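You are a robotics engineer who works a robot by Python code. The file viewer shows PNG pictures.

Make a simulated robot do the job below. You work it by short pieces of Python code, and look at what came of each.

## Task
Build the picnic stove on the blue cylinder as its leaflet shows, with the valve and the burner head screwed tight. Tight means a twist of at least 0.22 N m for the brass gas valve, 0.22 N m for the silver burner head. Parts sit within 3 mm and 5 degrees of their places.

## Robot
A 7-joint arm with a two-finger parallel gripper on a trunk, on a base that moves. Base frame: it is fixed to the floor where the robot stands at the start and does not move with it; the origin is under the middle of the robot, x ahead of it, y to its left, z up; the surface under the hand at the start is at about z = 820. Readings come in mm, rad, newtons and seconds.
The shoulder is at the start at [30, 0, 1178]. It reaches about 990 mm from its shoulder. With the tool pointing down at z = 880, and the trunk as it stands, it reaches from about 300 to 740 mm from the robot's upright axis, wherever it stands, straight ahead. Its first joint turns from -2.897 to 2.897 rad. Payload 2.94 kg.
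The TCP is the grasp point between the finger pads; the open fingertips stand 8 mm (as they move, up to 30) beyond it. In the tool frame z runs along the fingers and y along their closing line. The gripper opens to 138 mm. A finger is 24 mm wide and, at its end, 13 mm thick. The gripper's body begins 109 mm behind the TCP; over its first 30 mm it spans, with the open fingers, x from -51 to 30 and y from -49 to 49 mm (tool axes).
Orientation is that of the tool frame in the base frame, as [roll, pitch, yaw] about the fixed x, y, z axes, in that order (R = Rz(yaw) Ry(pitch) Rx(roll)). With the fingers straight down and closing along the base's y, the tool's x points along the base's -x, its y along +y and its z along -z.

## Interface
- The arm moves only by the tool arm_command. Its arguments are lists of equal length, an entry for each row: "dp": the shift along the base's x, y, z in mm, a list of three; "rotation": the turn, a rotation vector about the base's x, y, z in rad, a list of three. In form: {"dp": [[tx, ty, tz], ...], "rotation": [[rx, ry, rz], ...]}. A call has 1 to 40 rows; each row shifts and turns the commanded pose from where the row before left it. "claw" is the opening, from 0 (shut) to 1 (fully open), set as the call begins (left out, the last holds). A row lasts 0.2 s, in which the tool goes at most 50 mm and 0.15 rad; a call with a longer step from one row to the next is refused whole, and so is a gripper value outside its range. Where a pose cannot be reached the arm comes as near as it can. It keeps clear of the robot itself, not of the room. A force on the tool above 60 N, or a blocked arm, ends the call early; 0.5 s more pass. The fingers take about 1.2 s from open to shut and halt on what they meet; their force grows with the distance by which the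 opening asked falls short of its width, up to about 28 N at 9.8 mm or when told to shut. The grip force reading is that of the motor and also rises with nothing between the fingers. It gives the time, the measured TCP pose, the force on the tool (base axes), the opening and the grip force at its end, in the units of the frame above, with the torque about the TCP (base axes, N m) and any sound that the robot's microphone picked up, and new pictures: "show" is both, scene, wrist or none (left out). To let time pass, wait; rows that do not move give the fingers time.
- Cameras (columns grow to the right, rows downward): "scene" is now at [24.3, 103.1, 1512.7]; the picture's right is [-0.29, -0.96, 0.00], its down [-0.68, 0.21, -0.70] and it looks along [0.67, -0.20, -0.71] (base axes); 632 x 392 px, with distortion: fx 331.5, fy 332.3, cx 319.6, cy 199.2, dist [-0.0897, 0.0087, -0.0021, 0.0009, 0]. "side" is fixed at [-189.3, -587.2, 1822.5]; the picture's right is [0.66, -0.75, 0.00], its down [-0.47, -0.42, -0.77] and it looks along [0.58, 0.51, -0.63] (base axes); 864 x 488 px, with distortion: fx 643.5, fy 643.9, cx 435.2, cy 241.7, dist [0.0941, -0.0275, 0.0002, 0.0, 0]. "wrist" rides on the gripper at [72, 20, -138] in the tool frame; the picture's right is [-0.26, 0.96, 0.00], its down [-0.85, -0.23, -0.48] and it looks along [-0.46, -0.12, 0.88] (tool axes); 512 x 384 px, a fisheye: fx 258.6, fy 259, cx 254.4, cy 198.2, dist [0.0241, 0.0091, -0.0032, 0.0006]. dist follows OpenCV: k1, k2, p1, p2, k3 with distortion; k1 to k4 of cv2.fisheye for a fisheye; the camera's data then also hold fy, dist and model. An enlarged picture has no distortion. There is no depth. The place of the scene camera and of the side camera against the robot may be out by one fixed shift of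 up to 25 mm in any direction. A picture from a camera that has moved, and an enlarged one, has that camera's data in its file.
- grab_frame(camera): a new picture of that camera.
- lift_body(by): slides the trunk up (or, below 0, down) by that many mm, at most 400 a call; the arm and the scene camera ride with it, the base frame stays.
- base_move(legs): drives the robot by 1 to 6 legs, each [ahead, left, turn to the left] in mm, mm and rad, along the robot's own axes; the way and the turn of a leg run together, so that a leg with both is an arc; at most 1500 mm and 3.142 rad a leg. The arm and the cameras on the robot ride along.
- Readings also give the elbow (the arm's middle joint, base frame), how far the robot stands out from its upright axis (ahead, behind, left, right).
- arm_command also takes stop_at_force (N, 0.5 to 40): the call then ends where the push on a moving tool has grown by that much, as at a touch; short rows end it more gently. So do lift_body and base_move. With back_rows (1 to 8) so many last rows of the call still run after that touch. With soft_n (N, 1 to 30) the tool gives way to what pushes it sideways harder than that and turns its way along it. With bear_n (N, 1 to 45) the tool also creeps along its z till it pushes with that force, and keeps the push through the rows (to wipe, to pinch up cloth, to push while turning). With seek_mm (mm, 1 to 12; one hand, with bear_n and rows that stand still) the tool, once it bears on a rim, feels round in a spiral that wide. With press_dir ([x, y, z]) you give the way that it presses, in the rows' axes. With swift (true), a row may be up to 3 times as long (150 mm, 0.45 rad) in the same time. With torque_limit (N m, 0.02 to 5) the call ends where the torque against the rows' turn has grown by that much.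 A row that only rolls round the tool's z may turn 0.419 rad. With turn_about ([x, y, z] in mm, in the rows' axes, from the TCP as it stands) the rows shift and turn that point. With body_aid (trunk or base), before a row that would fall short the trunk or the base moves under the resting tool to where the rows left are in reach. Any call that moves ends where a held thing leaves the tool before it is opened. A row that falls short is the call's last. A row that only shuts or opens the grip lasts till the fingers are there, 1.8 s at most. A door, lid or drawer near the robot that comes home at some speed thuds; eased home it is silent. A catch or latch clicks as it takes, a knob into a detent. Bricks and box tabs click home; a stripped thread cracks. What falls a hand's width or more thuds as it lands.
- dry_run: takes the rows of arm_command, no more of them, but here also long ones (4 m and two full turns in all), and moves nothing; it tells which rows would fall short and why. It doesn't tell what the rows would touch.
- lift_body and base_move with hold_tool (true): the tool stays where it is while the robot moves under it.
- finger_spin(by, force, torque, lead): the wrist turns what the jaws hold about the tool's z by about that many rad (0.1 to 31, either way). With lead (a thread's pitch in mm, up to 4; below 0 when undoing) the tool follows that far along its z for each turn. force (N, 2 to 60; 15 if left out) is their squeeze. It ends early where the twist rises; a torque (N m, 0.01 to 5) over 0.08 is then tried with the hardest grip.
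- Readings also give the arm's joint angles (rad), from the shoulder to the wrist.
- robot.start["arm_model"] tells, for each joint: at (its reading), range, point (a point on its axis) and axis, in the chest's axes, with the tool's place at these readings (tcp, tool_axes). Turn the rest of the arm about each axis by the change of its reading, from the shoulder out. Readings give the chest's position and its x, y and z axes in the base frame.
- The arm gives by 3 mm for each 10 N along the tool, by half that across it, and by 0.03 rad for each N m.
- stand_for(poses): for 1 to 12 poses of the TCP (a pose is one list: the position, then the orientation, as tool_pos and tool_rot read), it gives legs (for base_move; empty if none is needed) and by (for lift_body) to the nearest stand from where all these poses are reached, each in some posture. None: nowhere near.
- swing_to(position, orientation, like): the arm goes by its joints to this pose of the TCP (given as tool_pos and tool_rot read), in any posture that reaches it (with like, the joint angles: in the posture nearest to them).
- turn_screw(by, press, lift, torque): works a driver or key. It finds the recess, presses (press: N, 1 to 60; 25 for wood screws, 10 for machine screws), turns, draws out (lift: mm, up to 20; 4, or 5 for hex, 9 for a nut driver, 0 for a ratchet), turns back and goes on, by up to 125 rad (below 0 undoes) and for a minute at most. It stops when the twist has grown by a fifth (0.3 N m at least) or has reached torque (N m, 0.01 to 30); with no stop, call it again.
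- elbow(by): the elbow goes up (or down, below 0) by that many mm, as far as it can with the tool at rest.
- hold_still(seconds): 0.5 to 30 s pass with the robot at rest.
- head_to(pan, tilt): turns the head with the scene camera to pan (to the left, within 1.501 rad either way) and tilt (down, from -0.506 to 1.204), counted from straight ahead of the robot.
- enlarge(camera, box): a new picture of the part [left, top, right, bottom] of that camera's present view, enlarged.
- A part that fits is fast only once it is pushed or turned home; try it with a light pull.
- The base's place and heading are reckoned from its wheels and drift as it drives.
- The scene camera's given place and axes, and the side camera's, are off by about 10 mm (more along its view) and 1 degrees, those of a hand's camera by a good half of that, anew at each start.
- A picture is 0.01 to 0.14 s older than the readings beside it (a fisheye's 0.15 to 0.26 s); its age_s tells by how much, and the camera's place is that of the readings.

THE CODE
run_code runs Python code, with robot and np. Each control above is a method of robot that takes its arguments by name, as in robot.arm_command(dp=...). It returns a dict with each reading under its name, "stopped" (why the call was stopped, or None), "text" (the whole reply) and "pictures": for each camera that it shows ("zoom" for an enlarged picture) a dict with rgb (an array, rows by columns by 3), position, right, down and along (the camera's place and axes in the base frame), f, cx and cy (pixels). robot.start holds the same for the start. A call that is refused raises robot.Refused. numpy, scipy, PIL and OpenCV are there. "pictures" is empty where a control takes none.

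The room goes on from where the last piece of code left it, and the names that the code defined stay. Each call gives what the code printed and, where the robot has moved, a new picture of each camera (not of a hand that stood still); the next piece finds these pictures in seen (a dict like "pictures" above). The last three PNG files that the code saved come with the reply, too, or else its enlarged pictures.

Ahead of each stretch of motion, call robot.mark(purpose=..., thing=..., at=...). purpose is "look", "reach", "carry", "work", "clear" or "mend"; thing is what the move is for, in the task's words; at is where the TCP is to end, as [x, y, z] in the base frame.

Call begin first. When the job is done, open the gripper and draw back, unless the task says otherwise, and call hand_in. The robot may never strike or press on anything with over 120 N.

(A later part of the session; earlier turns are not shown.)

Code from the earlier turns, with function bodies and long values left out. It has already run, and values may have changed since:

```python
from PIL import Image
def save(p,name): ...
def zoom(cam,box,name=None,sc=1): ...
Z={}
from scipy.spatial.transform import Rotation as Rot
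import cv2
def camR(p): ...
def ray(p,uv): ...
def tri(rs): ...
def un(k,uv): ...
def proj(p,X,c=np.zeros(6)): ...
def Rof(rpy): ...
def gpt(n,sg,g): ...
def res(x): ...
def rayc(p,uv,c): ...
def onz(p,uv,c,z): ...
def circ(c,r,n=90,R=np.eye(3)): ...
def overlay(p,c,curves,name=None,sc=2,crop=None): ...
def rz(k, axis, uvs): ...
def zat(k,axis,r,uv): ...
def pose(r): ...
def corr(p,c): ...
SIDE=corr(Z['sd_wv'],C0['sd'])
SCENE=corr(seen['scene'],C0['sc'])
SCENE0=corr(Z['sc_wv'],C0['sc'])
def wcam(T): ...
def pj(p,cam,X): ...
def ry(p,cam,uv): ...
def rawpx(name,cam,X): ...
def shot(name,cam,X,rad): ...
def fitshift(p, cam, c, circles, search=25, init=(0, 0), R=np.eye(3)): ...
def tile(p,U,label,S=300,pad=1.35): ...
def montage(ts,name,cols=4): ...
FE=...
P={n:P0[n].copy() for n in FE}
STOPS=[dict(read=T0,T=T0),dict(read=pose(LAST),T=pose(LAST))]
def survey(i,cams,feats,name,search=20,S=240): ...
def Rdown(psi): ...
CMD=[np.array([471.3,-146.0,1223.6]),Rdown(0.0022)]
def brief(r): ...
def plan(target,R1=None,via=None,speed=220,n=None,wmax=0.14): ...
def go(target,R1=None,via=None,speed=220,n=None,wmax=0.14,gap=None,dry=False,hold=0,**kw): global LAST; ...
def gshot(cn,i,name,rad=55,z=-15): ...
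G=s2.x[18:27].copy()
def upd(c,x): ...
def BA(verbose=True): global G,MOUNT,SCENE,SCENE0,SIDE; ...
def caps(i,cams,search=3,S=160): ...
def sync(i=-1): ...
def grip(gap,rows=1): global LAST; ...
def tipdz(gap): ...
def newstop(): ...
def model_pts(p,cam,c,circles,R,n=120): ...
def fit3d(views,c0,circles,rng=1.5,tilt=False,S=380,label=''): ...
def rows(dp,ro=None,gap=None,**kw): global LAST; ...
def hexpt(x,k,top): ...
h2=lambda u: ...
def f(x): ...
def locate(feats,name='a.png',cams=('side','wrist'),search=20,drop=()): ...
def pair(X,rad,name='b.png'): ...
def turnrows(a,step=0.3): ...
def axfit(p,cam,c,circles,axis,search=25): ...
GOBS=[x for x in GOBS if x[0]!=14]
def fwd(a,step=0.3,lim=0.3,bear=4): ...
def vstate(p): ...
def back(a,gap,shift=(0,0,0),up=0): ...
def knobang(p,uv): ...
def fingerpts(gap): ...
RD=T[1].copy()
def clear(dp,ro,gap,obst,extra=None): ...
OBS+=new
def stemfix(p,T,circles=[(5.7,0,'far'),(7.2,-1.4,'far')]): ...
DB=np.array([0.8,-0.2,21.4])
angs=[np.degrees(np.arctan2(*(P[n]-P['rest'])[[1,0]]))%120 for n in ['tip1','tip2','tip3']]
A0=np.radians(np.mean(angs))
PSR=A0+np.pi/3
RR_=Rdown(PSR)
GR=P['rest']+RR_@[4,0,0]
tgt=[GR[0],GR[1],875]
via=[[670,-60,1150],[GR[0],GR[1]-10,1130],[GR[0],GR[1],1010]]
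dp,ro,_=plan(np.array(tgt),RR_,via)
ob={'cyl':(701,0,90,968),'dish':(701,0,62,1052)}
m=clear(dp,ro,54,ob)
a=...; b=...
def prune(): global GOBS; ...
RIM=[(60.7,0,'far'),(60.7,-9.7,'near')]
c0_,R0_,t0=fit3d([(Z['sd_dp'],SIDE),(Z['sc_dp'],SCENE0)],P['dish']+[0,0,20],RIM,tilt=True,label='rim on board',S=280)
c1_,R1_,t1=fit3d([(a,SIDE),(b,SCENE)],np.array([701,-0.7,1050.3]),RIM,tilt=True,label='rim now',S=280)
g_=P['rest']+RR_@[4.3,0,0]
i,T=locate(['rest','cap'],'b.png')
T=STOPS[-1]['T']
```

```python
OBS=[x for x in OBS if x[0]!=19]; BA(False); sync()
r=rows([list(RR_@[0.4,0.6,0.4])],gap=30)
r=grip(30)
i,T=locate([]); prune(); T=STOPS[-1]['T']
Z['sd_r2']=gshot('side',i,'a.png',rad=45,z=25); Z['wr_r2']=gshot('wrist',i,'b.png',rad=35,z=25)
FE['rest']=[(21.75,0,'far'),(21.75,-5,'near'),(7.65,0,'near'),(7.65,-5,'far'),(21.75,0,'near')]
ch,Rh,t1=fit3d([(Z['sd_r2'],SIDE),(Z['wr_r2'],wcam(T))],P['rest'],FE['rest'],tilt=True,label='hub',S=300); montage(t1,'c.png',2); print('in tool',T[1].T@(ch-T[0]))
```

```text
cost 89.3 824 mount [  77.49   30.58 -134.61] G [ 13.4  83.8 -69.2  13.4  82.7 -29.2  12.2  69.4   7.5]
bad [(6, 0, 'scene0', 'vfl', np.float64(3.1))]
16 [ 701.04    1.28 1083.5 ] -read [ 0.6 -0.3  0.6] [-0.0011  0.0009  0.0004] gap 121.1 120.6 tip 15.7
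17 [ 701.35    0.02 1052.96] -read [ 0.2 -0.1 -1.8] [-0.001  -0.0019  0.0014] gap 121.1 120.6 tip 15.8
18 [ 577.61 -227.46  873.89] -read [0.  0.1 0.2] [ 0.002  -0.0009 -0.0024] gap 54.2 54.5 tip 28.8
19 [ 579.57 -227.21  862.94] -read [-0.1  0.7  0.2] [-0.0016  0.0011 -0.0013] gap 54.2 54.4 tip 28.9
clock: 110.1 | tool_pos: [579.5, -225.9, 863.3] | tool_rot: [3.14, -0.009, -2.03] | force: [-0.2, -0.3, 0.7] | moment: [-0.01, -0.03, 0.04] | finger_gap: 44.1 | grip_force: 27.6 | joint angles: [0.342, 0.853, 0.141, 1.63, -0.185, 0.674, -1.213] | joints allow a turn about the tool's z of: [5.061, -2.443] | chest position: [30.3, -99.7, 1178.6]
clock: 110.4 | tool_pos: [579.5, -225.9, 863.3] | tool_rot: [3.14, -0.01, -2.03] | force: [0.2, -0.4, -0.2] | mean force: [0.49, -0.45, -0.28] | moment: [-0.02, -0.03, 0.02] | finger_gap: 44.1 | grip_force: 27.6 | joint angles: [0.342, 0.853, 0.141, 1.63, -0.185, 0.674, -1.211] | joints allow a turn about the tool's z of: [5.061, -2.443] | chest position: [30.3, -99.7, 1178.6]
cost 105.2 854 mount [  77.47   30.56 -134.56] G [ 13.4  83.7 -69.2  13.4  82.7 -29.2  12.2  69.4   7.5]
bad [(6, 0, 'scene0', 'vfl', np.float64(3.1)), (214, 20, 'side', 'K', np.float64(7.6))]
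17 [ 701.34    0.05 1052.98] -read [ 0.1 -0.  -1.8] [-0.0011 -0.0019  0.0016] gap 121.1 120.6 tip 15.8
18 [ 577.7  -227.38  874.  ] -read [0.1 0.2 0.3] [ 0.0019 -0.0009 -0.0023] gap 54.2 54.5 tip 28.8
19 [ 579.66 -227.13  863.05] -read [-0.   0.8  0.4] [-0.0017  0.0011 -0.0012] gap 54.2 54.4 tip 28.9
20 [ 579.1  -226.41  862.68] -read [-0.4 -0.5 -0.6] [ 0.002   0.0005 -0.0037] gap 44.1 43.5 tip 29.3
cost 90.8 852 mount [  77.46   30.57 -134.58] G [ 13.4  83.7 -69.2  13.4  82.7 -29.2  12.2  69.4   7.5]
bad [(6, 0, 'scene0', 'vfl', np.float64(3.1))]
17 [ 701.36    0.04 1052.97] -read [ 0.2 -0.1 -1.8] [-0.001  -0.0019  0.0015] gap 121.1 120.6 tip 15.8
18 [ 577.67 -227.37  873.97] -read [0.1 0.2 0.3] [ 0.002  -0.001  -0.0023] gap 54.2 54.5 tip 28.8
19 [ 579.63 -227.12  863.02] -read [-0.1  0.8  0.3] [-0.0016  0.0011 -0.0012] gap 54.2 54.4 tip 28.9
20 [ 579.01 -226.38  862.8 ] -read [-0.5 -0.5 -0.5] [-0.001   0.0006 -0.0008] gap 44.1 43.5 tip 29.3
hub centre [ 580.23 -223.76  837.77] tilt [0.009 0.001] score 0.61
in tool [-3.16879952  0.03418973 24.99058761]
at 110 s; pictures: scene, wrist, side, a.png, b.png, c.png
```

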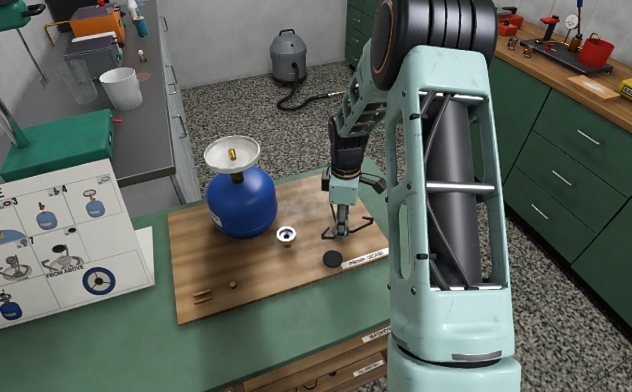

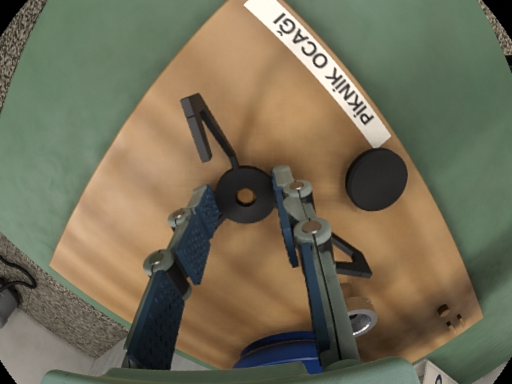

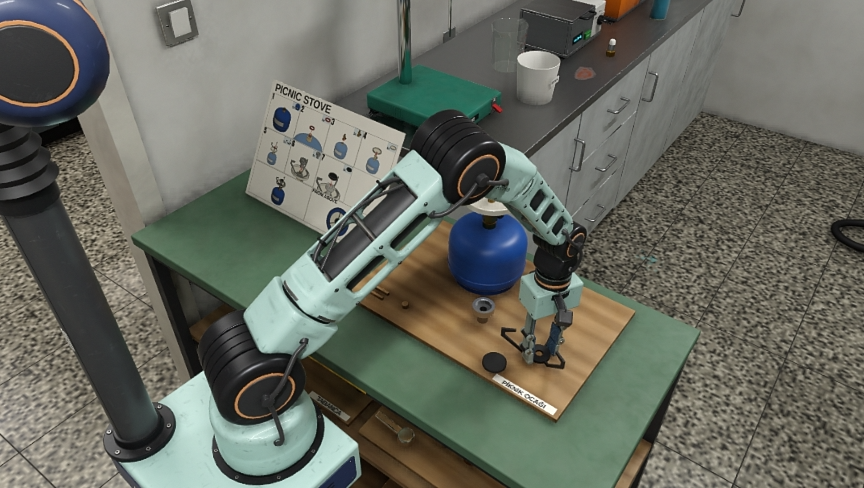

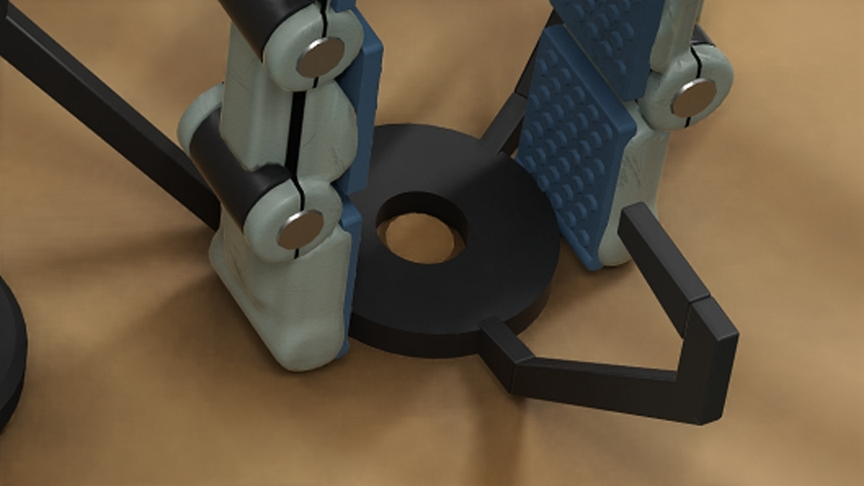

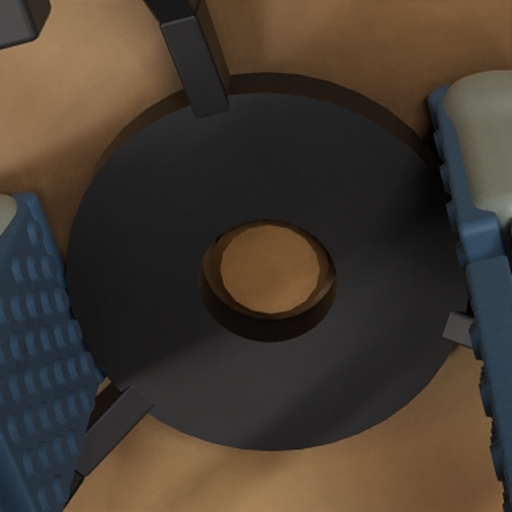

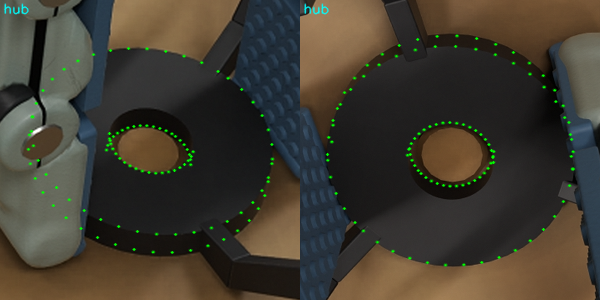

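```python
HB=T[1].T@(ch-T[0]); sync()
RH=Rot.from_euler('z',-0.148).as_matrix()@Rot.from_rotvec([0.004,-0.003,0]).as_matrix()@T[1]
AX=np.array([701.0,-0.05]); VT=np.r_[AX,1056.1]
tgt=np.r_[AX-(RH@HB)[:2],1091.5]; via=[[T[0][0],T[0][1],1040],[T[0][0]+5,T[0][1]+5,1190],[695,-15,1145]]
dp,ro,_=plan(tgt,RH,via)
ex=np.vstack([circ([-3,0,30],28,20),circ([-3,0,5],52,30),circ([-3,0,-20],78,40)])
m=clear(dp,ro,44,{'cyl':(701,0,90,968),'valve':(701,0,8,1056),'dish':(701,0,62,1050)},ex)
d=robot.dry_run(dp=dp,rotation=ro)['text']; print(d,np.round(dp[:2],1))
if m>7 and 'every row' in d:
    robot.mark(purpose='carry',thing='black pot rest',at=[float(tgt[0]),float(tgt[1]),1061])
    r=go(tgt,RH,via,hold=2)
    i,T=locate(['burner','cap']); prune(); T=STOPS[-1]['T']
    Z['sd_r3']=gshot('side',i,'a.png',rad=60,z=35); Z['wr_r3']=gshot('wrist',i,'b.png',rad=35,z=25); Z['sc_r3']=gshot('scene',i,None,rad=45,z=30)
    ch,Rh,t1=fit3d([(Z['sd_r3'],SIDE),(Z['wr_r3'],wcam(T))],T[0]+T[1]@HB,FE['rest'],tilt=True,label='hub',S=300); print('in tool',T[1].T@(ch-T[0]))
    X,t2=stemfix(Z['wr_r3'],T); montage(t1+[t2],'c.png',3); print('hub-stem',ch-X, T[0]+T[1]@HB-VT)
```

```text
{'cyl': 83.0, 'valve': 21.7, 'dish': 11.3}
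every row is in reach [[ 0.   0.  10.5]
 [ 0.2  0.2 29.1]]
clock: 113.5 | tool_pos: [703.6, -1.0, 1089.9] | tool_rot: [3.14, -0.006, -2.177] | force: [0.9, 0.4, -1.4] | mean force: [0.73, 0.34, -1.95] | moment: [-0.01, 0.01, 0.02] | finger_gap: 44.1 | grip_force: 27.8 | joint angles: [-0.068, 0.887, 0.195, 0.836, -0.155, 1.433, -0.749] | joints allow a turn about the tool's z of: [4.014, -2.443] | chest position: [30.6, -99.7, 1178.6]
  read-cmd [ 4.3  1.6 -1.6] [0.0007 0.0005 0.0018]
0 wrist burner [-0.03  1.06] 1.004 1.32
cost 98.7 884 mount [  77.41   30.59 -134.58] G [ 13.4  83.7 -69.2  13.4  82.7 -29.2  12.2  69.4   7.5]
bad [(6, 0, 'scene0', 'vfl', np.float64(3.1))]
18 [ 577.7  -227.36  873.94] -read [0.1 0.2 0.2] [ 0.0022 -0.001  -0.0023] gap 54.2 54.5 tip 28.9
19 [ 579.64 -227.14  863.02] -read [-0.1  0.8  0.3] [-0.0016  0.0011 -0.0012] gap 54.2 54.5 tip 28.9
20 [ 579.02 -226.4   862.79] -read [-0.5 -0.5 -0.5] [-0.001   0.0006 -0.0008] gap 44.1 43.6 tip 29.3
21 [ 703.3    -0.63 1090.39] -read [-0.3  0.4  0.5] [-0.0031  0.0011 -0.0001] gap 44.1 43.3 tip 28.9
hub centre [ 704.67    1.71 1065.83] tilt [ 0.006 -0.005] score 0.93
in tool [-2.92476924  0.19723798 24.5295102 ]
stem by wrist [ 701.21   -0.11 1056.1 ] 0.984
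Traceback (most recent call last):
  File "code55", line 16, in <module>
    X,t2=stemfix(Z['wr_r3'],T); montage(t1+[t2],'c.png',3); print('hub-stem',ch-X, T[0]+T[1]@HB-VT)
                                ~~~~~~~^^^^^^^^^^^^^^^^^^^
  File "code15", line 60, in montage
    Image.fromarray(np.vstack([np.hstack(ts[i:i+cols]) for i in range(0,len(ts),cols)])).save(name)
                               ~~~~~~~~~^^^^^^^^^^^^^^
ValueError: all the input array dimensions except for the concatenation axis must match exactly, but along dimension 0, the array at index 0 has size 300 and the array at index 2 has size 280
at 114 s; pictures: scene, wrist, side, a.png, b.png
```

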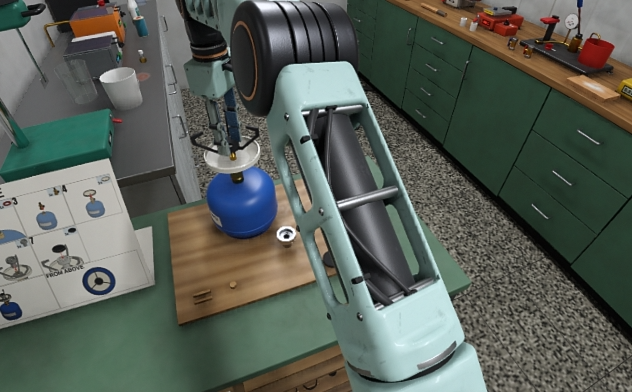

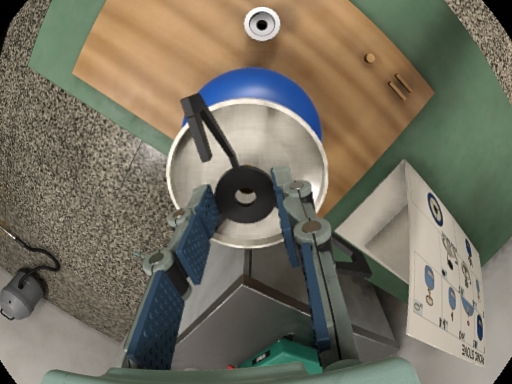

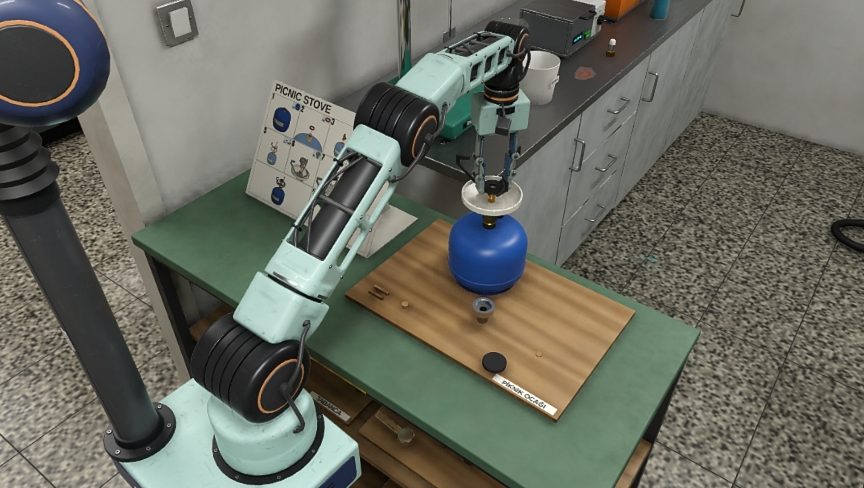

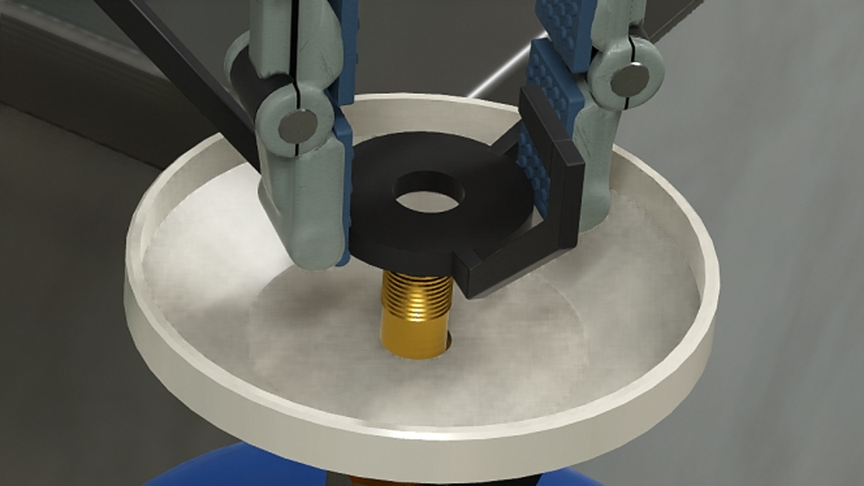

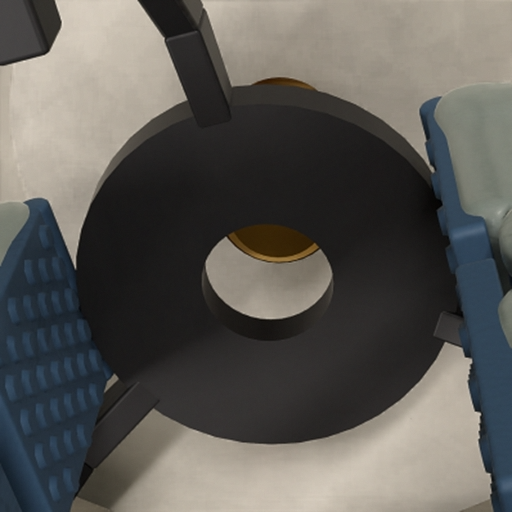

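```python
HB=T[1].T@(ch-T[0]); sync()
r=go(T[0]+[-3.1,-1.7,-3.3],T[1],speed=25,hold=1)
i,T=locate(['burner']); prune(); T=STOPS[-1]['T']
p=gshot('wrist',i,'b.png',rad=25,z=25)
X,t2=stemfix(p,T); print('hub-stem',T[0]+T[1]@HB-X, T[0]+T[1]@HB-VT)
```

```text
clock: 114.2 | tool_pos: [697.4, -4.7, 1088.0] | tool_rot: [-3.141, -0.004, -2.177] | force: [0.1, -0.1, -1.4] | moment: [0.01, -0.01, 0.02] | finger_gap: 44.1 | grip_force: 27.8 | joint angles: [-0.059, 0.86, 0.195, 0.895, -0.152, 1.401, -0.749] | joints allow a turn about the tool's z of: [4.014, -2.443] | chest position: [30.3, -99.8, 1178.6]
  read-cmd [-2.8 -2.4  0.9] [ 0.0035 -0.004   0.0001]
0 wrist burner [-0.12 -3.33] 1.014 1.34
cost 107.0 916 mount [  77.4    30.58 -134.51] G [ 13.4  83.7 -69.1  13.4  82.7 -29.2  12.2  69.4   7.5]
bad [(6, 0, 'scene0', 'vfl', np.float64(3.1))]
19 [ 579.62 -227.13  863.  ] -read [-0.1  0.8  0.3] [-0.0016  0.0012 -0.0011] gap 54.2 54.5 tip 28.9
20 [ 579.   -226.39  862.77] -read [-0.5 -0.5 -0.5] [-0.001   0.0007 -0.0008] gap 44.1 43.6 tip 29.3
21 [ 703.22   -0.7  1090.36] -read [-0.4  0.3  0.5] [-0.0033  0.0013 -0.0001] gap 44.1 43.4 tip 28.9
22 [ 698.53   -3.47 1088.14] -read [1.1 1.2 0.1] [ 0.0017 -0.0031 -0.001 ] gap 44.1 43.4 tip 28.9
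stem by wrist [ 699.71   -0.77 1056.1 ] 1.015
hub-stem [ 0.36221522 -0.23017323  7.51164992] [-0.93019415 -0.9487511   7.51164992]
at 114 s; pictures: scene, wrist, side, a.png, b.png
```

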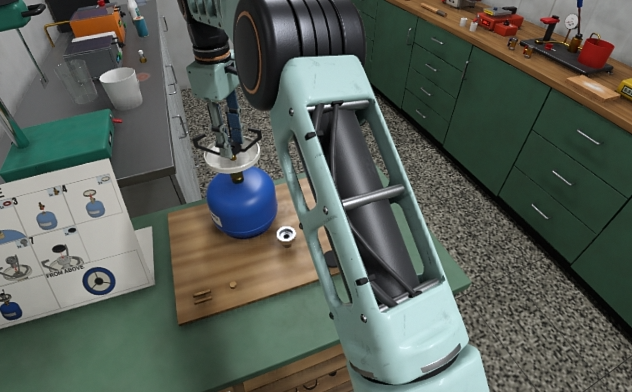

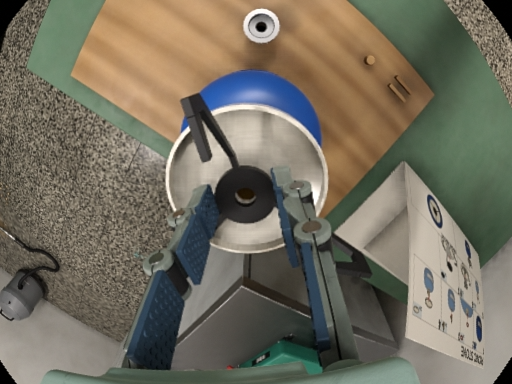

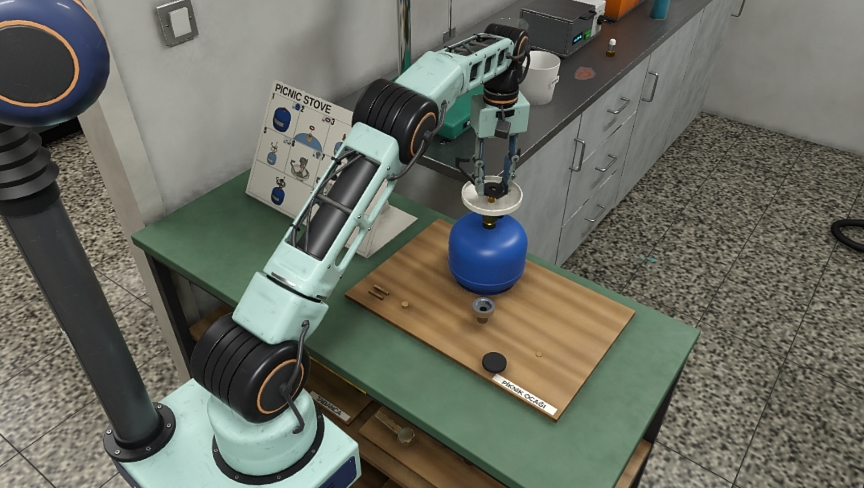

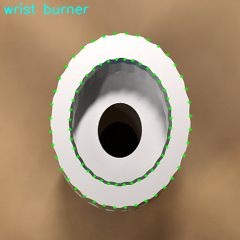

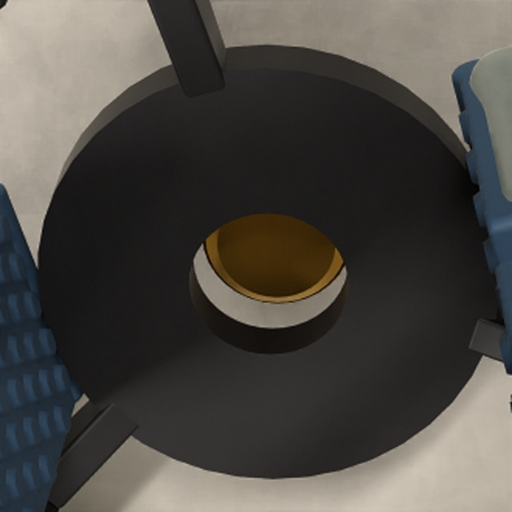

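```python
OBS=[x for x in OBS if x[0]!=i]
a=shot('side',SIDE,VT+[0,0,3],30); b=shot('scene',SCENE,VT+[0,0,3],30)
c1,_,t1=fit3d([(a,SIDE),(b,SCENE)],T[0]+T[1]@HB,FE['rest'],label='now',S=280)
c2,_,t2=fit3d([(Z['sd_r3'],SIDE),(Z['sc_r3'],SCENE)],ch,FE['rest'],label='before',S=280)
montage(t1+t2,'a.png',4); print('hub-stem',ch+(c1-c2)-[701.2,-0.1,1056.1])
```

```text
now centre [ 700.35   -0.91 1062.9 ] tilt [] score 0.57
before centre [ 704.99    1.93 1065.41] tilt [] score 0.71
hub-stem [-1.17946552 -1.02215689  7.21659886]
at 114 s; pictures: a.png
```

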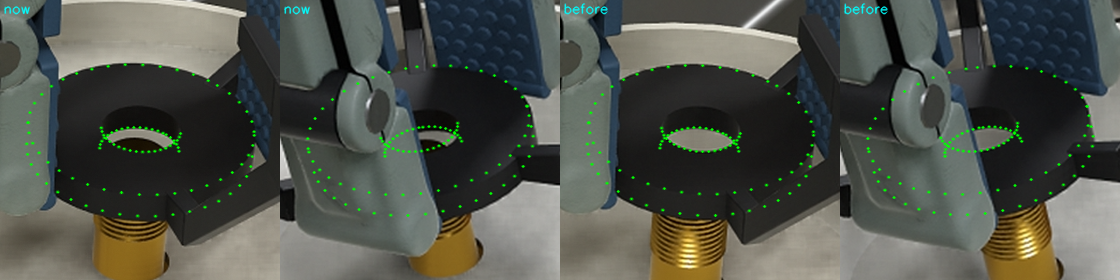

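```python
sync()
r=rows([[0.8,0.7,-0.5],[0,0,-1],[0,0,-1],[0,0,-1.2],[0,0,-1.4],[0,0,-2]]+[[0,0,-3]]*6+[[0,0,-2],[0,0,-1.5]]+[[0,0,-1]]*5,stop_at_force=5)
i,T=locate([]); prune(); T=STOPS[-1]['T']
print('hub',T[0]+T[1]@HB)
a,b=pair([701,0,1040],65,'a.png'); p=gshot('wrist',i,'b.png',rad=35,z=20)
```

```text
STOPPED stopped in row 6: the force on the tool changed by as much as was asked; the commanded pose now lies on the row's line, as far along as the tool got
clock: 116.0 | tool_pos: [697.4, -5.0, 1085.0] | tool_rot: [3.141, -0.001, -2.174] | force: [0.3, 0.0, -1.5] | moment: [0.01, -0.06, 0.01] | finger_gap: 44.1 | grip_force: 27.6 | joint angles: [-0.058, 0.86, 0.197, 0.902, -0.152, 1.389, -0.749] | joints allow a turn about the tool's z of: [4.014, -2.443] | chest position: [30.5, -99.7, 1178.5] | stopped in row 6: the force on the tool changed by as much as was asked; the commanded pose now lies on the row's line, as far along as the tool got
cost 111.0 944 mount [  77.38   30.56 -134.54] G [ 13.4  83.7 -69.1  13.4  82.7 -29.2  12.2  69.4   7.5]
bad [(6, 0, 'scene0', 'vfl', np.float64(3.1))]
20 [ 579.03 -226.42  862.78] -read [-0.5 -0.5 -0.5] [-0.001   0.0008 -0.0008] gap 44.1 43.6 tip 29.3
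21 [ 703.29   -0.7  1090.28] -read [-0.3  0.3  0.4] [-0.0032  0.0012 -0.0001] gap 44.1 43.4 tip 28.9
22 [ 697.57   -4.13 1088.73] -read [0.2 0.6 0.7] [ 0.0005 -0.0003 -0.0009] gap 44.1 43.4 tip 28.9
23 [ 697.2    -4.22 1085.26] -read [-0.2  0.8  0.3] [ 0.0011 -0.0005 -0.0015] gap 44.1 43.4 tip 28.9
hub [ 698.68447273   -1.68562528 1060.72979259]
at 116 s; pictures: scene, wrist, side, a.png, b.png
```

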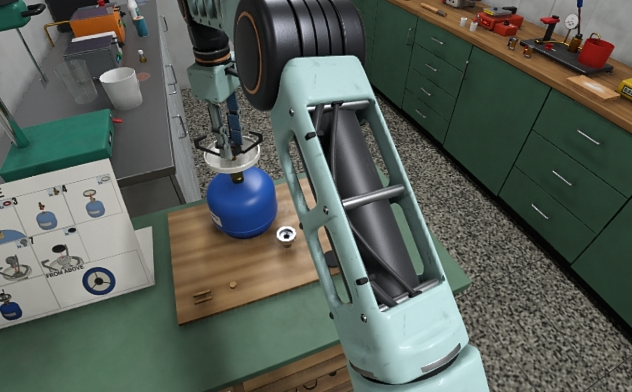

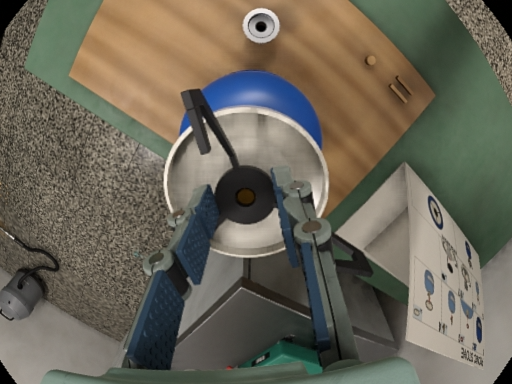

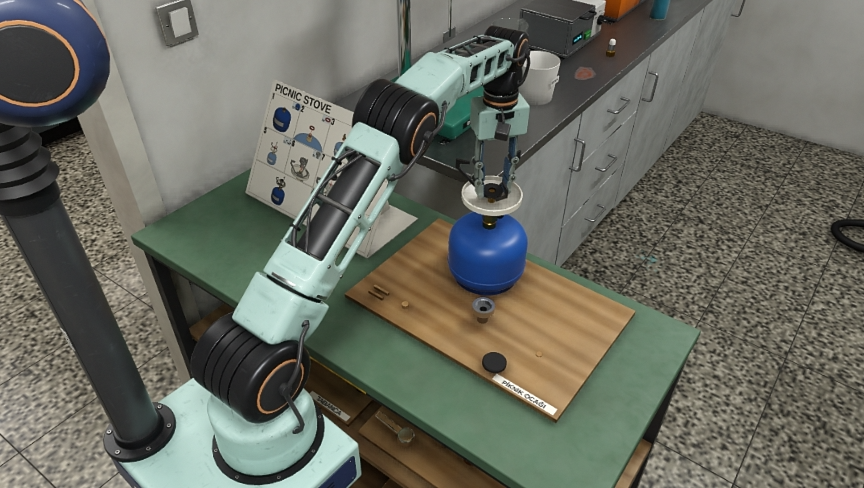

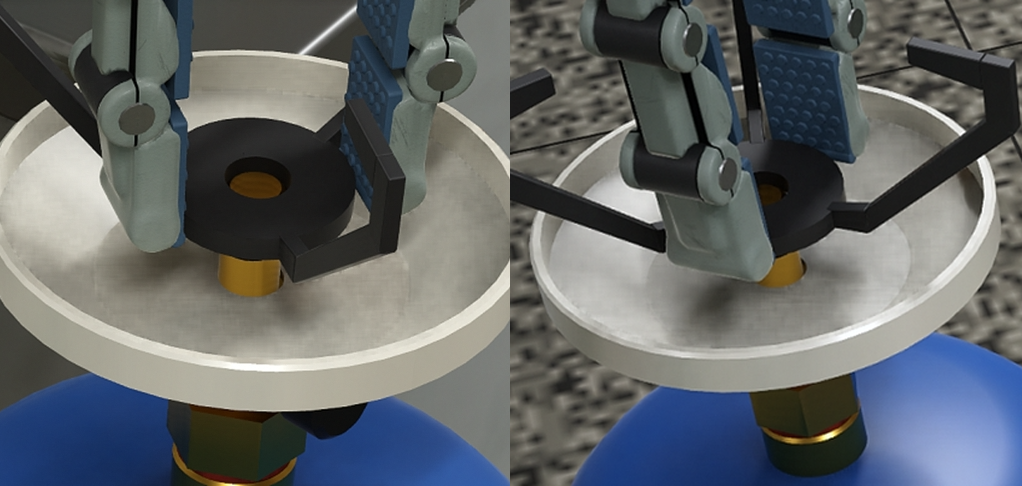

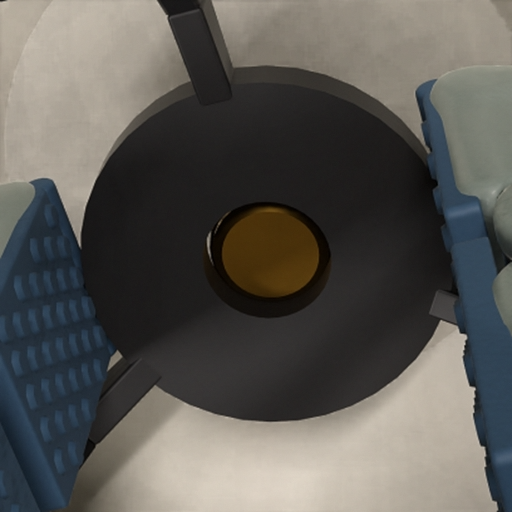

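```python
new=survey(i,['wrist'],['burner'],'a.png'); OBS+=new; BA(False); T=STOPS[i]['T']
c3,R3,t1=fit3d([(a,SIDE),(b,SCENE),(p,wcam(T))],T[0]+T[1]@HB,FE['rest'],tilt=True,label='now',S=280,rng=2)
X,t2=stemfix(p,T,[(5.7,0,'all')]); montage(t1+[t2],'a.png',4); print('hub-stem',c3-X,'in tool',T[1].T@(c3-T[0]))
# the near arm's outer top corner, before and now, in the side view
for pic,TT,uv in [(Z['sd_r3'],STOPS[21]['T'],(575,168)),(a,T,(396+180,179))]:
    o_,d_=ry(pic,SIDE,uv); o_=TT[1].T@(o_-TT[0])-[-3,0,27]; d_=TT[1].T@d_
    f=lambda t:np.hypot(*(o_+t*d_)[[0,2]])-np.hypot(77.3,62.5)
    from scipy.optimize import brentq
    t0=-(o_@d_); q=o_+brentq(f,t0-200,t0)*d_; print(q.round(1),np.degrees(np.arctan2(-q[2],q[0])))
```

```text
0 wrist burner [ 0.43 -1.85] 1.018 1.34
cost 112.3 946 mount [  77.39   30.57 -134.51] G [ 13.4  83.7 -69.1  13.4  82.7 -29.2  12.2  69.4   7.5]
bad [(6, 0, 'scene0', 'vfl', np.float64(3.1))]
20 [ 579.01 -226.42  862.78] -read [-0.5 -0.5 -0.5] [-0.0011  0.0007 -0.0008] gap 44.1 43.6 tip 29.3
21 [ 703.24   -0.73 1090.31] -read [-0.4  0.3  0.4] [-0.0032  0.0013 -0.0001] gap 44.1 43.4 tip 28.9
22 [ 697.57   -4.13 1088.73] -read [0.2 0.6 0.7] [ 0.0005 -0.0003 -0.001 ] gap 44.1 43.4 tip 28.9
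23 [ 697.87   -3.79 1084.83] -read [ 0.5  1.2 -0.2] [ 0.0017 -0.0027 -0.0013] gap 44.1 43.4 tip 29.0
now centre [ 699.85   -1.1  1059.69] tilt [ 0.062 -0.04 ] score 0.7
stem by wrist [ 700.52   -0.07 1056.1 ] 1.025
hub-stem [-0.67102215 -1.02442269  3.59294459] in tool [-3.28539274 -0.08020379 25.14336254]
[ 79.    0.7 -60.3] 37.33758872259691
[ 81.1   0.6 -57.4] 35.294317014256
at 116 s; pictures: a.png
```

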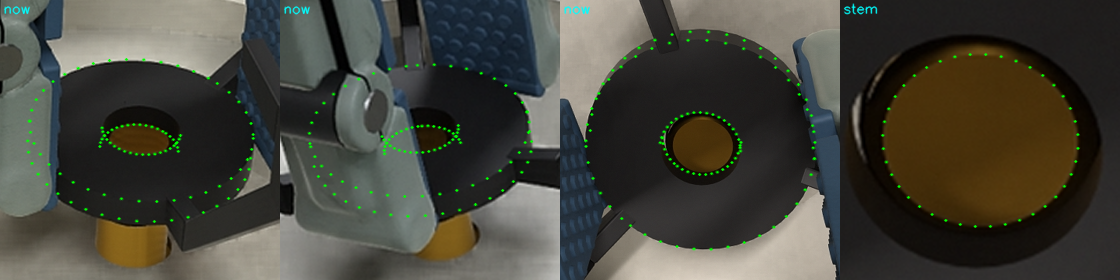

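```python
HB=T[1].T@(c3-T[0]); sync()
r=rows([[0.5,0.5,0.2],[0.5,0.5,0],[0,0,0],[0,0,0]],[[-0.016,0.0105,0]]*2+[[0,0,0]]*2,turn_about=(T[1]@[-3.2,0,28]).tolist())
i,T=locate(['burner']); prune(); T=STOPS[-1]['T']
a,b=pair([701,0,1050],45,'a.png'); p=gshot('wrist',i,'b.png',rad=35,z=20)
c3,R3,t1=fit3d([(a,SIDE),(b,SCENE),(p,wcam(T))],T[0]+T[1]@HB,FE['rest'],tilt=True,label='now',S=280,rng=1.5)
X,t2=stemfix(p,T,[(5.7,0,'all')]); print('hub-stem',c3-X,'in tool',T[1].T@(c3-T[0]))
```

```text
clock: 116.9 | tool_pos: [698.8, -2.9, 1085.8] | tool_rot: [3.14, -0.044, -2.179] | force: [-0.4, -0.1, -0.6] | mean force: [-0.12, -0.18, -1.68] | moment: [-0.01, 0.01, 0.02] | finger_gap: 44.1 | grip_force: 27.6 | joint angles: [-0.086, 0.901, 0.182, 0.826, -0.171, 1.457, -0.735] | joints allow a turn about the tool's z of: [4.014, -2.443] | chest position: [30.4, -99.8, 1178.6]
0 wrist burner [-0.7 -1.3] 1.015 1.4
cost 117.1 978 mount [  77.4    30.56 -134.51] G [ 13.4  83.7 -69.1  13.3  82.7 -29.2  12.2  69.4   7.5]
bad [(6, 0, 'scene0', 'vfl', np.float64(3.1))]
21 [ 703.23   -0.76 1090.32] -read [-0.4  0.2  0.4] [-0.0033  0.0014 -0.0001] gap 44.1 43.4 tip 28.9
22 [ 697.58   -4.15 1088.73] -read [0.2 0.6 0.7] [ 0.0005 -0.0002 -0.0009] gap 44.1 43.4 tip 28.9
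23 [ 697.87   -3.82 1084.84] -read [ 0.5  1.2 -0.2] [ 0.0016 -0.0026 -0.0013] gap 44.1 43.4 tip 29.0
24 [ 698.81   -2.34 1085.51] -read [ 0.   0.6 -0.3] [ 0.0017 -0.0016 -0.0013] gap 44.1 43.4 tip 29.0
now centre [ 700.24   -0.51 1059.92] tilt [ 0.017 -0.013] score 0.67
stem by wrist [ 700.61   -0.46 1056.1 ] 1.024
hub-stem [-0.37243708 -0.05602344  3.8233212 ] in tool [-3.37905073 -0.15649425 25.47242996]
at 117 s; pictures: scene, wrist, side, a.png, b.png
```

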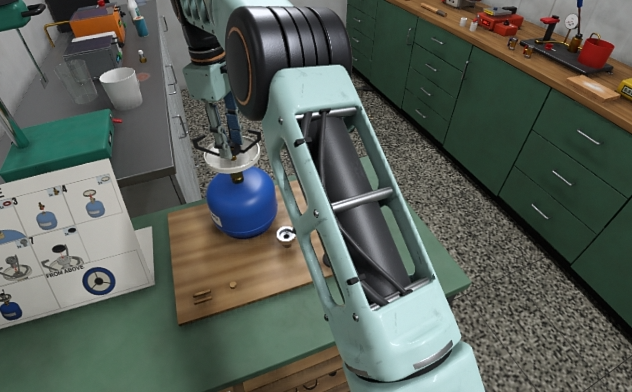

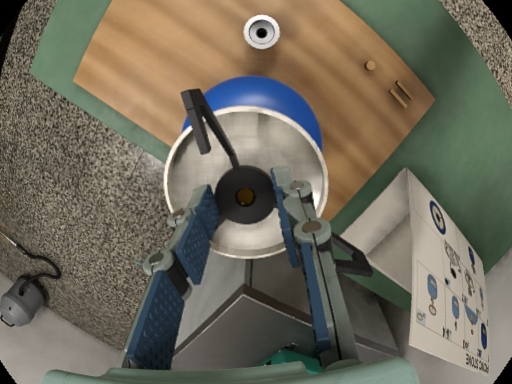

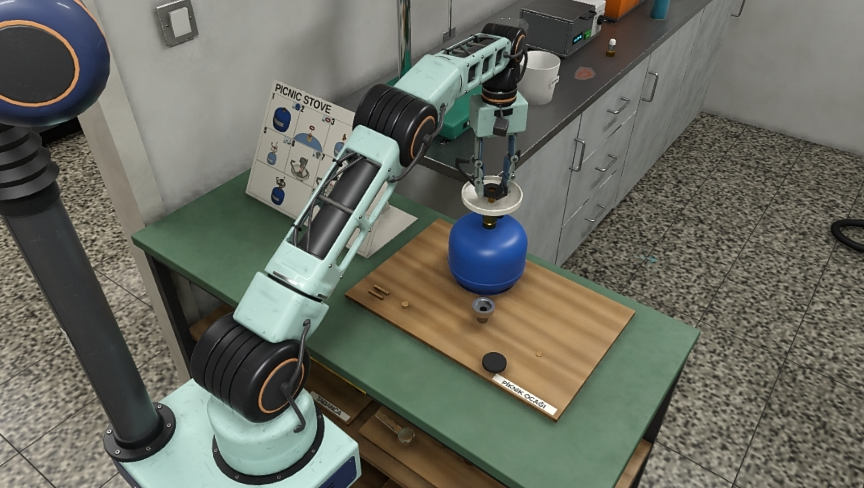

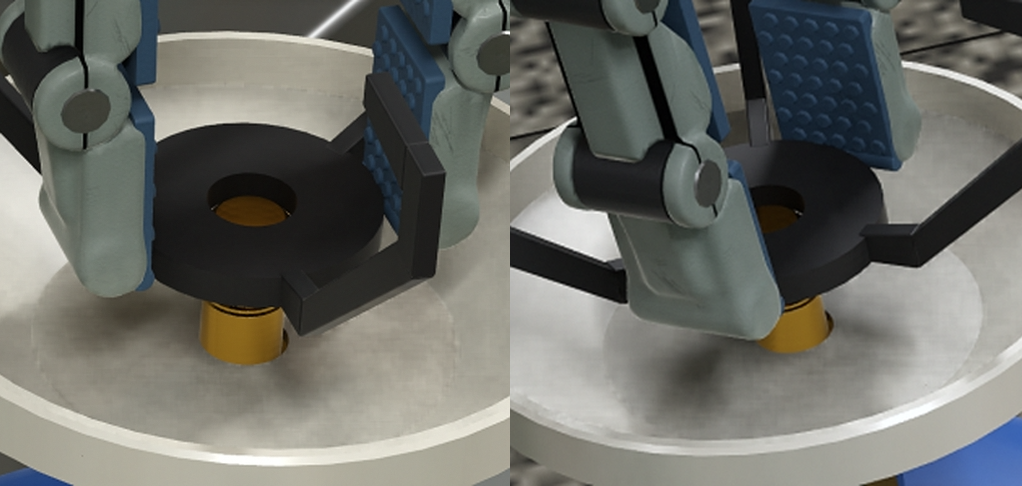

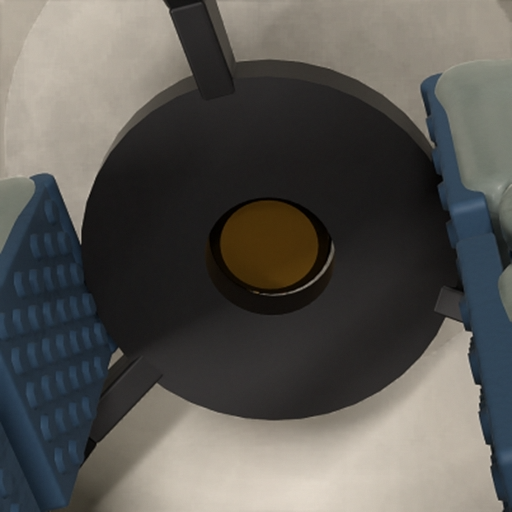

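```python
sync()
r=rows([[0.2,0.1,-1],[0.1,0,-1.2],[0,0,-1.4],[0,0,-2]]+[[0,0,-3]]*5+[[0,0,-2],[0,0,-1.5]]+[[0,0,-1]]*6,stop_at_force=5)
i,T=locate([]); prune(); T=STOPS[-1]['T']
print('hub',T[0]+T[1]@HB)
a,b=pair([701,0,1040],65,'a.png'); p=gshot('wrist',i,'b.png',rad=35,z=20)
```

```text
STOPPED stopped in row 14: the force on the tool changed by as much as was asked; the commanded pose now lies on the row's line, as far along as the tool got
clock: 120.2 | tool_pos: [699.1, -1.9, 1062.0] | tool_rot: [3.14, -0.041, -2.183] | force: [0.2, -0.3, -0.4] | moment: [0.07, 0.0, 0.02] | finger_gap: 44.1 | grip_force: 27.8 | joint angles: [-0.084, 0.913, 0.18, 0.869, -0.173, 1.401, -0.73] | joints allow a turn about the tool's z of: [4.014, -2.443] | chest position: [30.3, -99.7, 1178.5] | stopped in row 14: the force on the tool changed by as much as was asked; the commanded pose now lies on the row's line, as far along as the tool got
cost 120.3 1008 mount [  77.38   30.54 -134.5 ] G [ 13.4  83.7 -69.1  13.3  82.6 -29.2  12.2  69.3   7.5]
bad [(6, 0, 'scene0', 'vfl', np.float64(3.1))]
22 [ 697.56   -4.16 1088.68] -read [0.2 0.5 0.7] [ 0.0005 -0.0002 -0.001 ] gap 44.1 43.4 tip 28.9
23 [ 697.84   -3.84 1084.79] -read [ 0.4  1.2 -0.2] [ 0.0016 -0.0026 -0.0013] gap 44.1 43.4 tip 28.9
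24 [ 698.78   -2.35 1085.46] -read [-0.   0.5 -0.3] [ 0.0017 -0.0016 -0.0014] gap 44.1 43.5 tip 29.0
25 [ 699.52   -1.75 1062.7 ] -read [0.4 0.1 0.7] [-0.0009 -0.0006  0.0012] gap 44.1 43.5 tip 29.1
hub [ 700.86148181    0.04732535 1037.44092566]
at 120 s; pictures: scene, wrist, side, a.png, b.png
```

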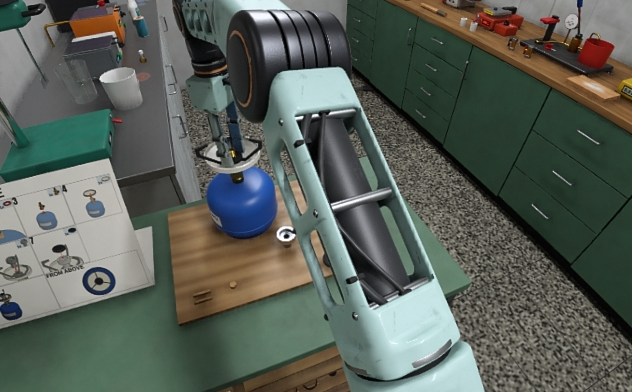

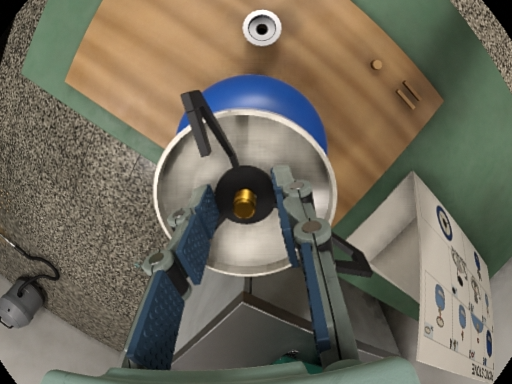

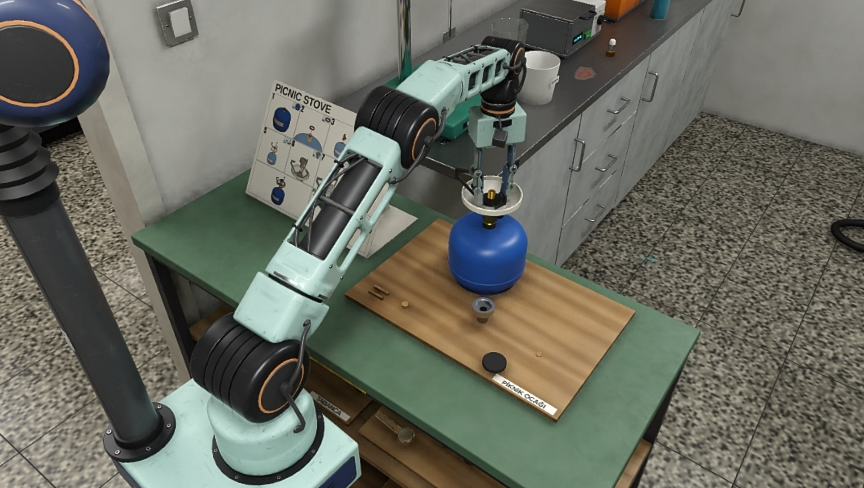

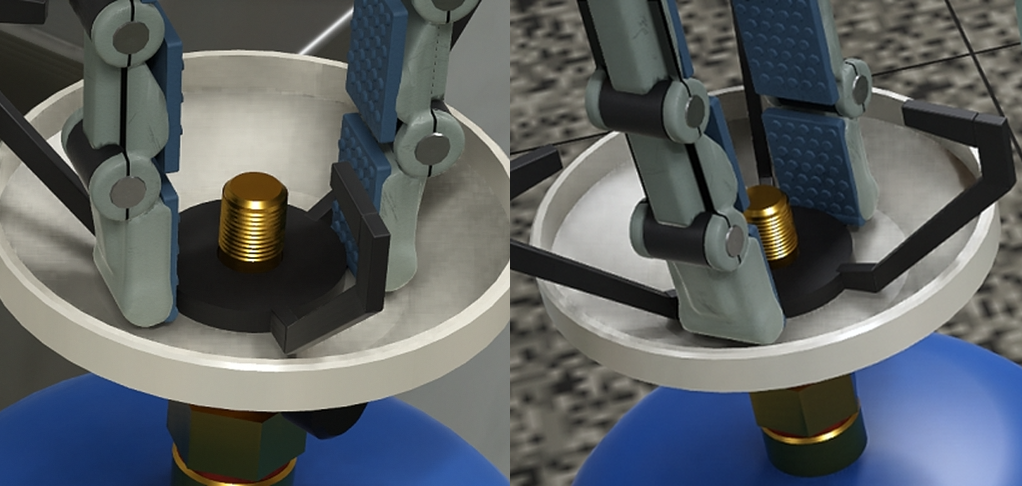

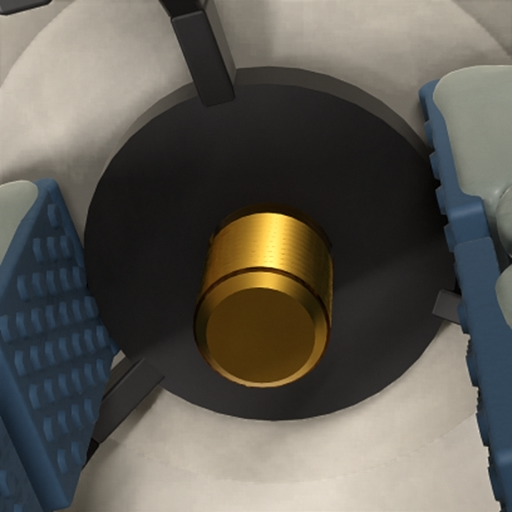

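```python
def box(x0,x1,y0,y1,z0,z1):
    L=[]
    for t in np.linspace(0,1,14):
        for a_ in (0,1):
            for b_ in (0,1):
                L+=[[t,a_,b_],[a_,t,b_],[a_,b_,t]]
    return np.array(L)*[x1-x0,y1-y0,z1-z0]+[x0,y0,z0]
BODY=np.vstack([box(-51,30,-49,49,-109,-185)]+[circ([0,0,z],48,30) for z in(-200,-240)])
for cn,cam,nm in [('side',SIDE,'a.png'),('scene',SCENE,'b.png')]:
    p=shot(cn,cam,T[0]+T[1]@[0,0,-150],125); im=p['rgb'].copy()
    for u in pj(p,cam,T[0]+BODY@T[1].T): cv2.circle(im,(int(u[0]),int(u[1])),1,(255,0,0),-1)
    Image.fromarray(im).save(nm)
```

```text
at 120 s; pictures: a.png, b.png
```

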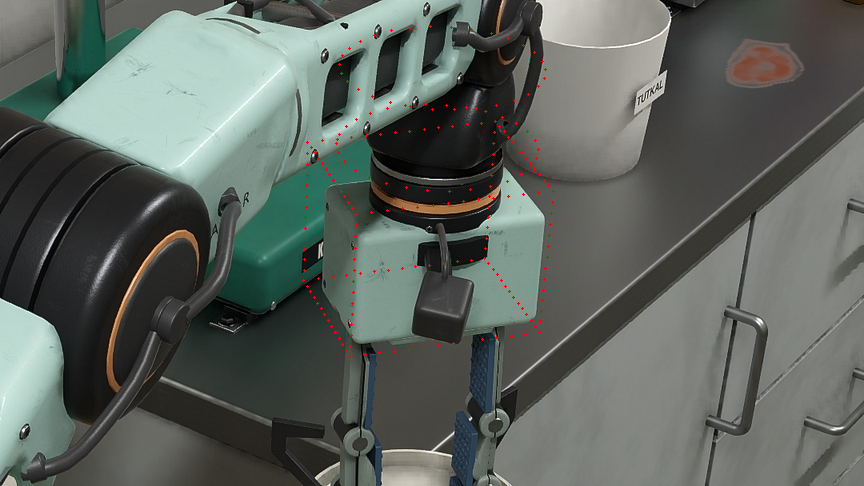

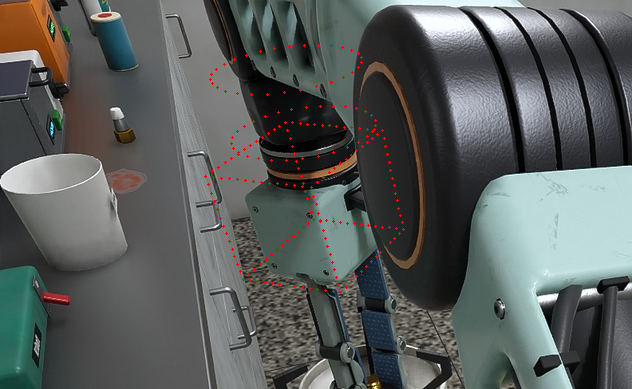

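```python
from scipy.spatial import cKDTree
def stovepts(a0):
    L=[circ([701,0,z],r_,80) for z,r_ in[(1050,61),(1040,61),(1030,36),(968,40),(960,70),(945,84)]+[(z,90) for z in range(840,935,8)]]
    prof=np.array([(22,1033),(30,1033),(77,1080),(77,1096),(49,1096),(49,1092),(70,1090)])
    for k in range(3):
        a_=a0+k*2*np.pi/3
        for (r0,z0),(r1,z1) in zip(prof[:-1],prof[1:]):
            t=np.linspace(0,1,15); rr=r0+(r1-r0)*t; L.append(np.c_[701+rr*np.cos(a_),rr*np.sin(a_),z0+(z1-z0)*t])
    return cKDTree(np.vstack(L))
def clear2(dp,ro,gap,tree,extra=None):
    p,R=CMD[0].copy(),CMD[1].copy(); F=np.vstack([fingerpts(gap),BODY]+[box(-51,30,-49,49,z,z) for z in range(-180,-110,10)]+([] if extra is None else [extra])); out=[]
    for d,w in zip(dp,ro):
        m=1e9
        for _ in range(4):
            p=p+np.array(d)/4; R=Rot.from_rotvec(np.array(w)/4).as_matrix()@R; m=min(m,tree.query(p+F@R.T)[0].min())
        out.append(int(m))
    print(out); return out
def plan2(tgt,R1,via,k0=0,k1=0,**kw):
    dp,ro,_=plan(np.array(tgt,float),R1,via,**kw); rv=np.sum(ro,0); n=len(dp)-k0-k1
    u=(np.arange(n)+.5)/n; w=np.sin(np.minimum(1,np.minimum(u,1-u)/0.2)*np.pi/2); w/=w.sum()
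    return dp,[[0,0,0]]*k0+(w[:,None]*rv).tolist()+[[0,0,0]]*k1
tree=stovepts(A0-0.148); sync()
PSB=np.radians(22); B=P['burner']; print(B)
tgt=[B[0],B[1],908]; via=[[700,-2,1170],[700,-2,1190],[560,-100,1270],[560,-98,1120],[B[0]-8,B[1]-5,1010]]
dp,ro=plan2(tgt,Rdown(PSB),via,4,5,speed=200)
c=clear2(dp,ro,53,tree); print((CMD[0]+np.cumsum(dp,0)).round(0)); print(np.linalg.norm(ro,axis=1).max(),robot.dry_run(dp=dp,rotation=ro)['text'])
```

```text
[582.15843285 -83.12412186 873.17573688]
[5, 11, 15, 25, 45, 57, 50, 51, 62, 72, 42, 32, 28, 26, 25]
[[ 700.   -2. 1071.]
 [ 699.   -2. 1094.]
 [ 696.   -5. 1127.]
 [ 682.  -15. 1161.]
 [ 655.  -33. 1182.]
 [ 624.  -55. 1182.]
 [ 598.  -72. 1160.]
 [ 583.  -83. 1126.]
 [ 576.  -87. 1088.]
 [ 574.  -89. 1049.]
 [ 574.  -88. 1011.]
 [ 577.  -87.  972.]
 [ 580.  -85.  939.]
 [ 582.  -84.  916.]
 [ 582.  -83.  908.]]
0.11063408892071055 every row is in reach
at 120 s; pictures: scene, wrist, side
```

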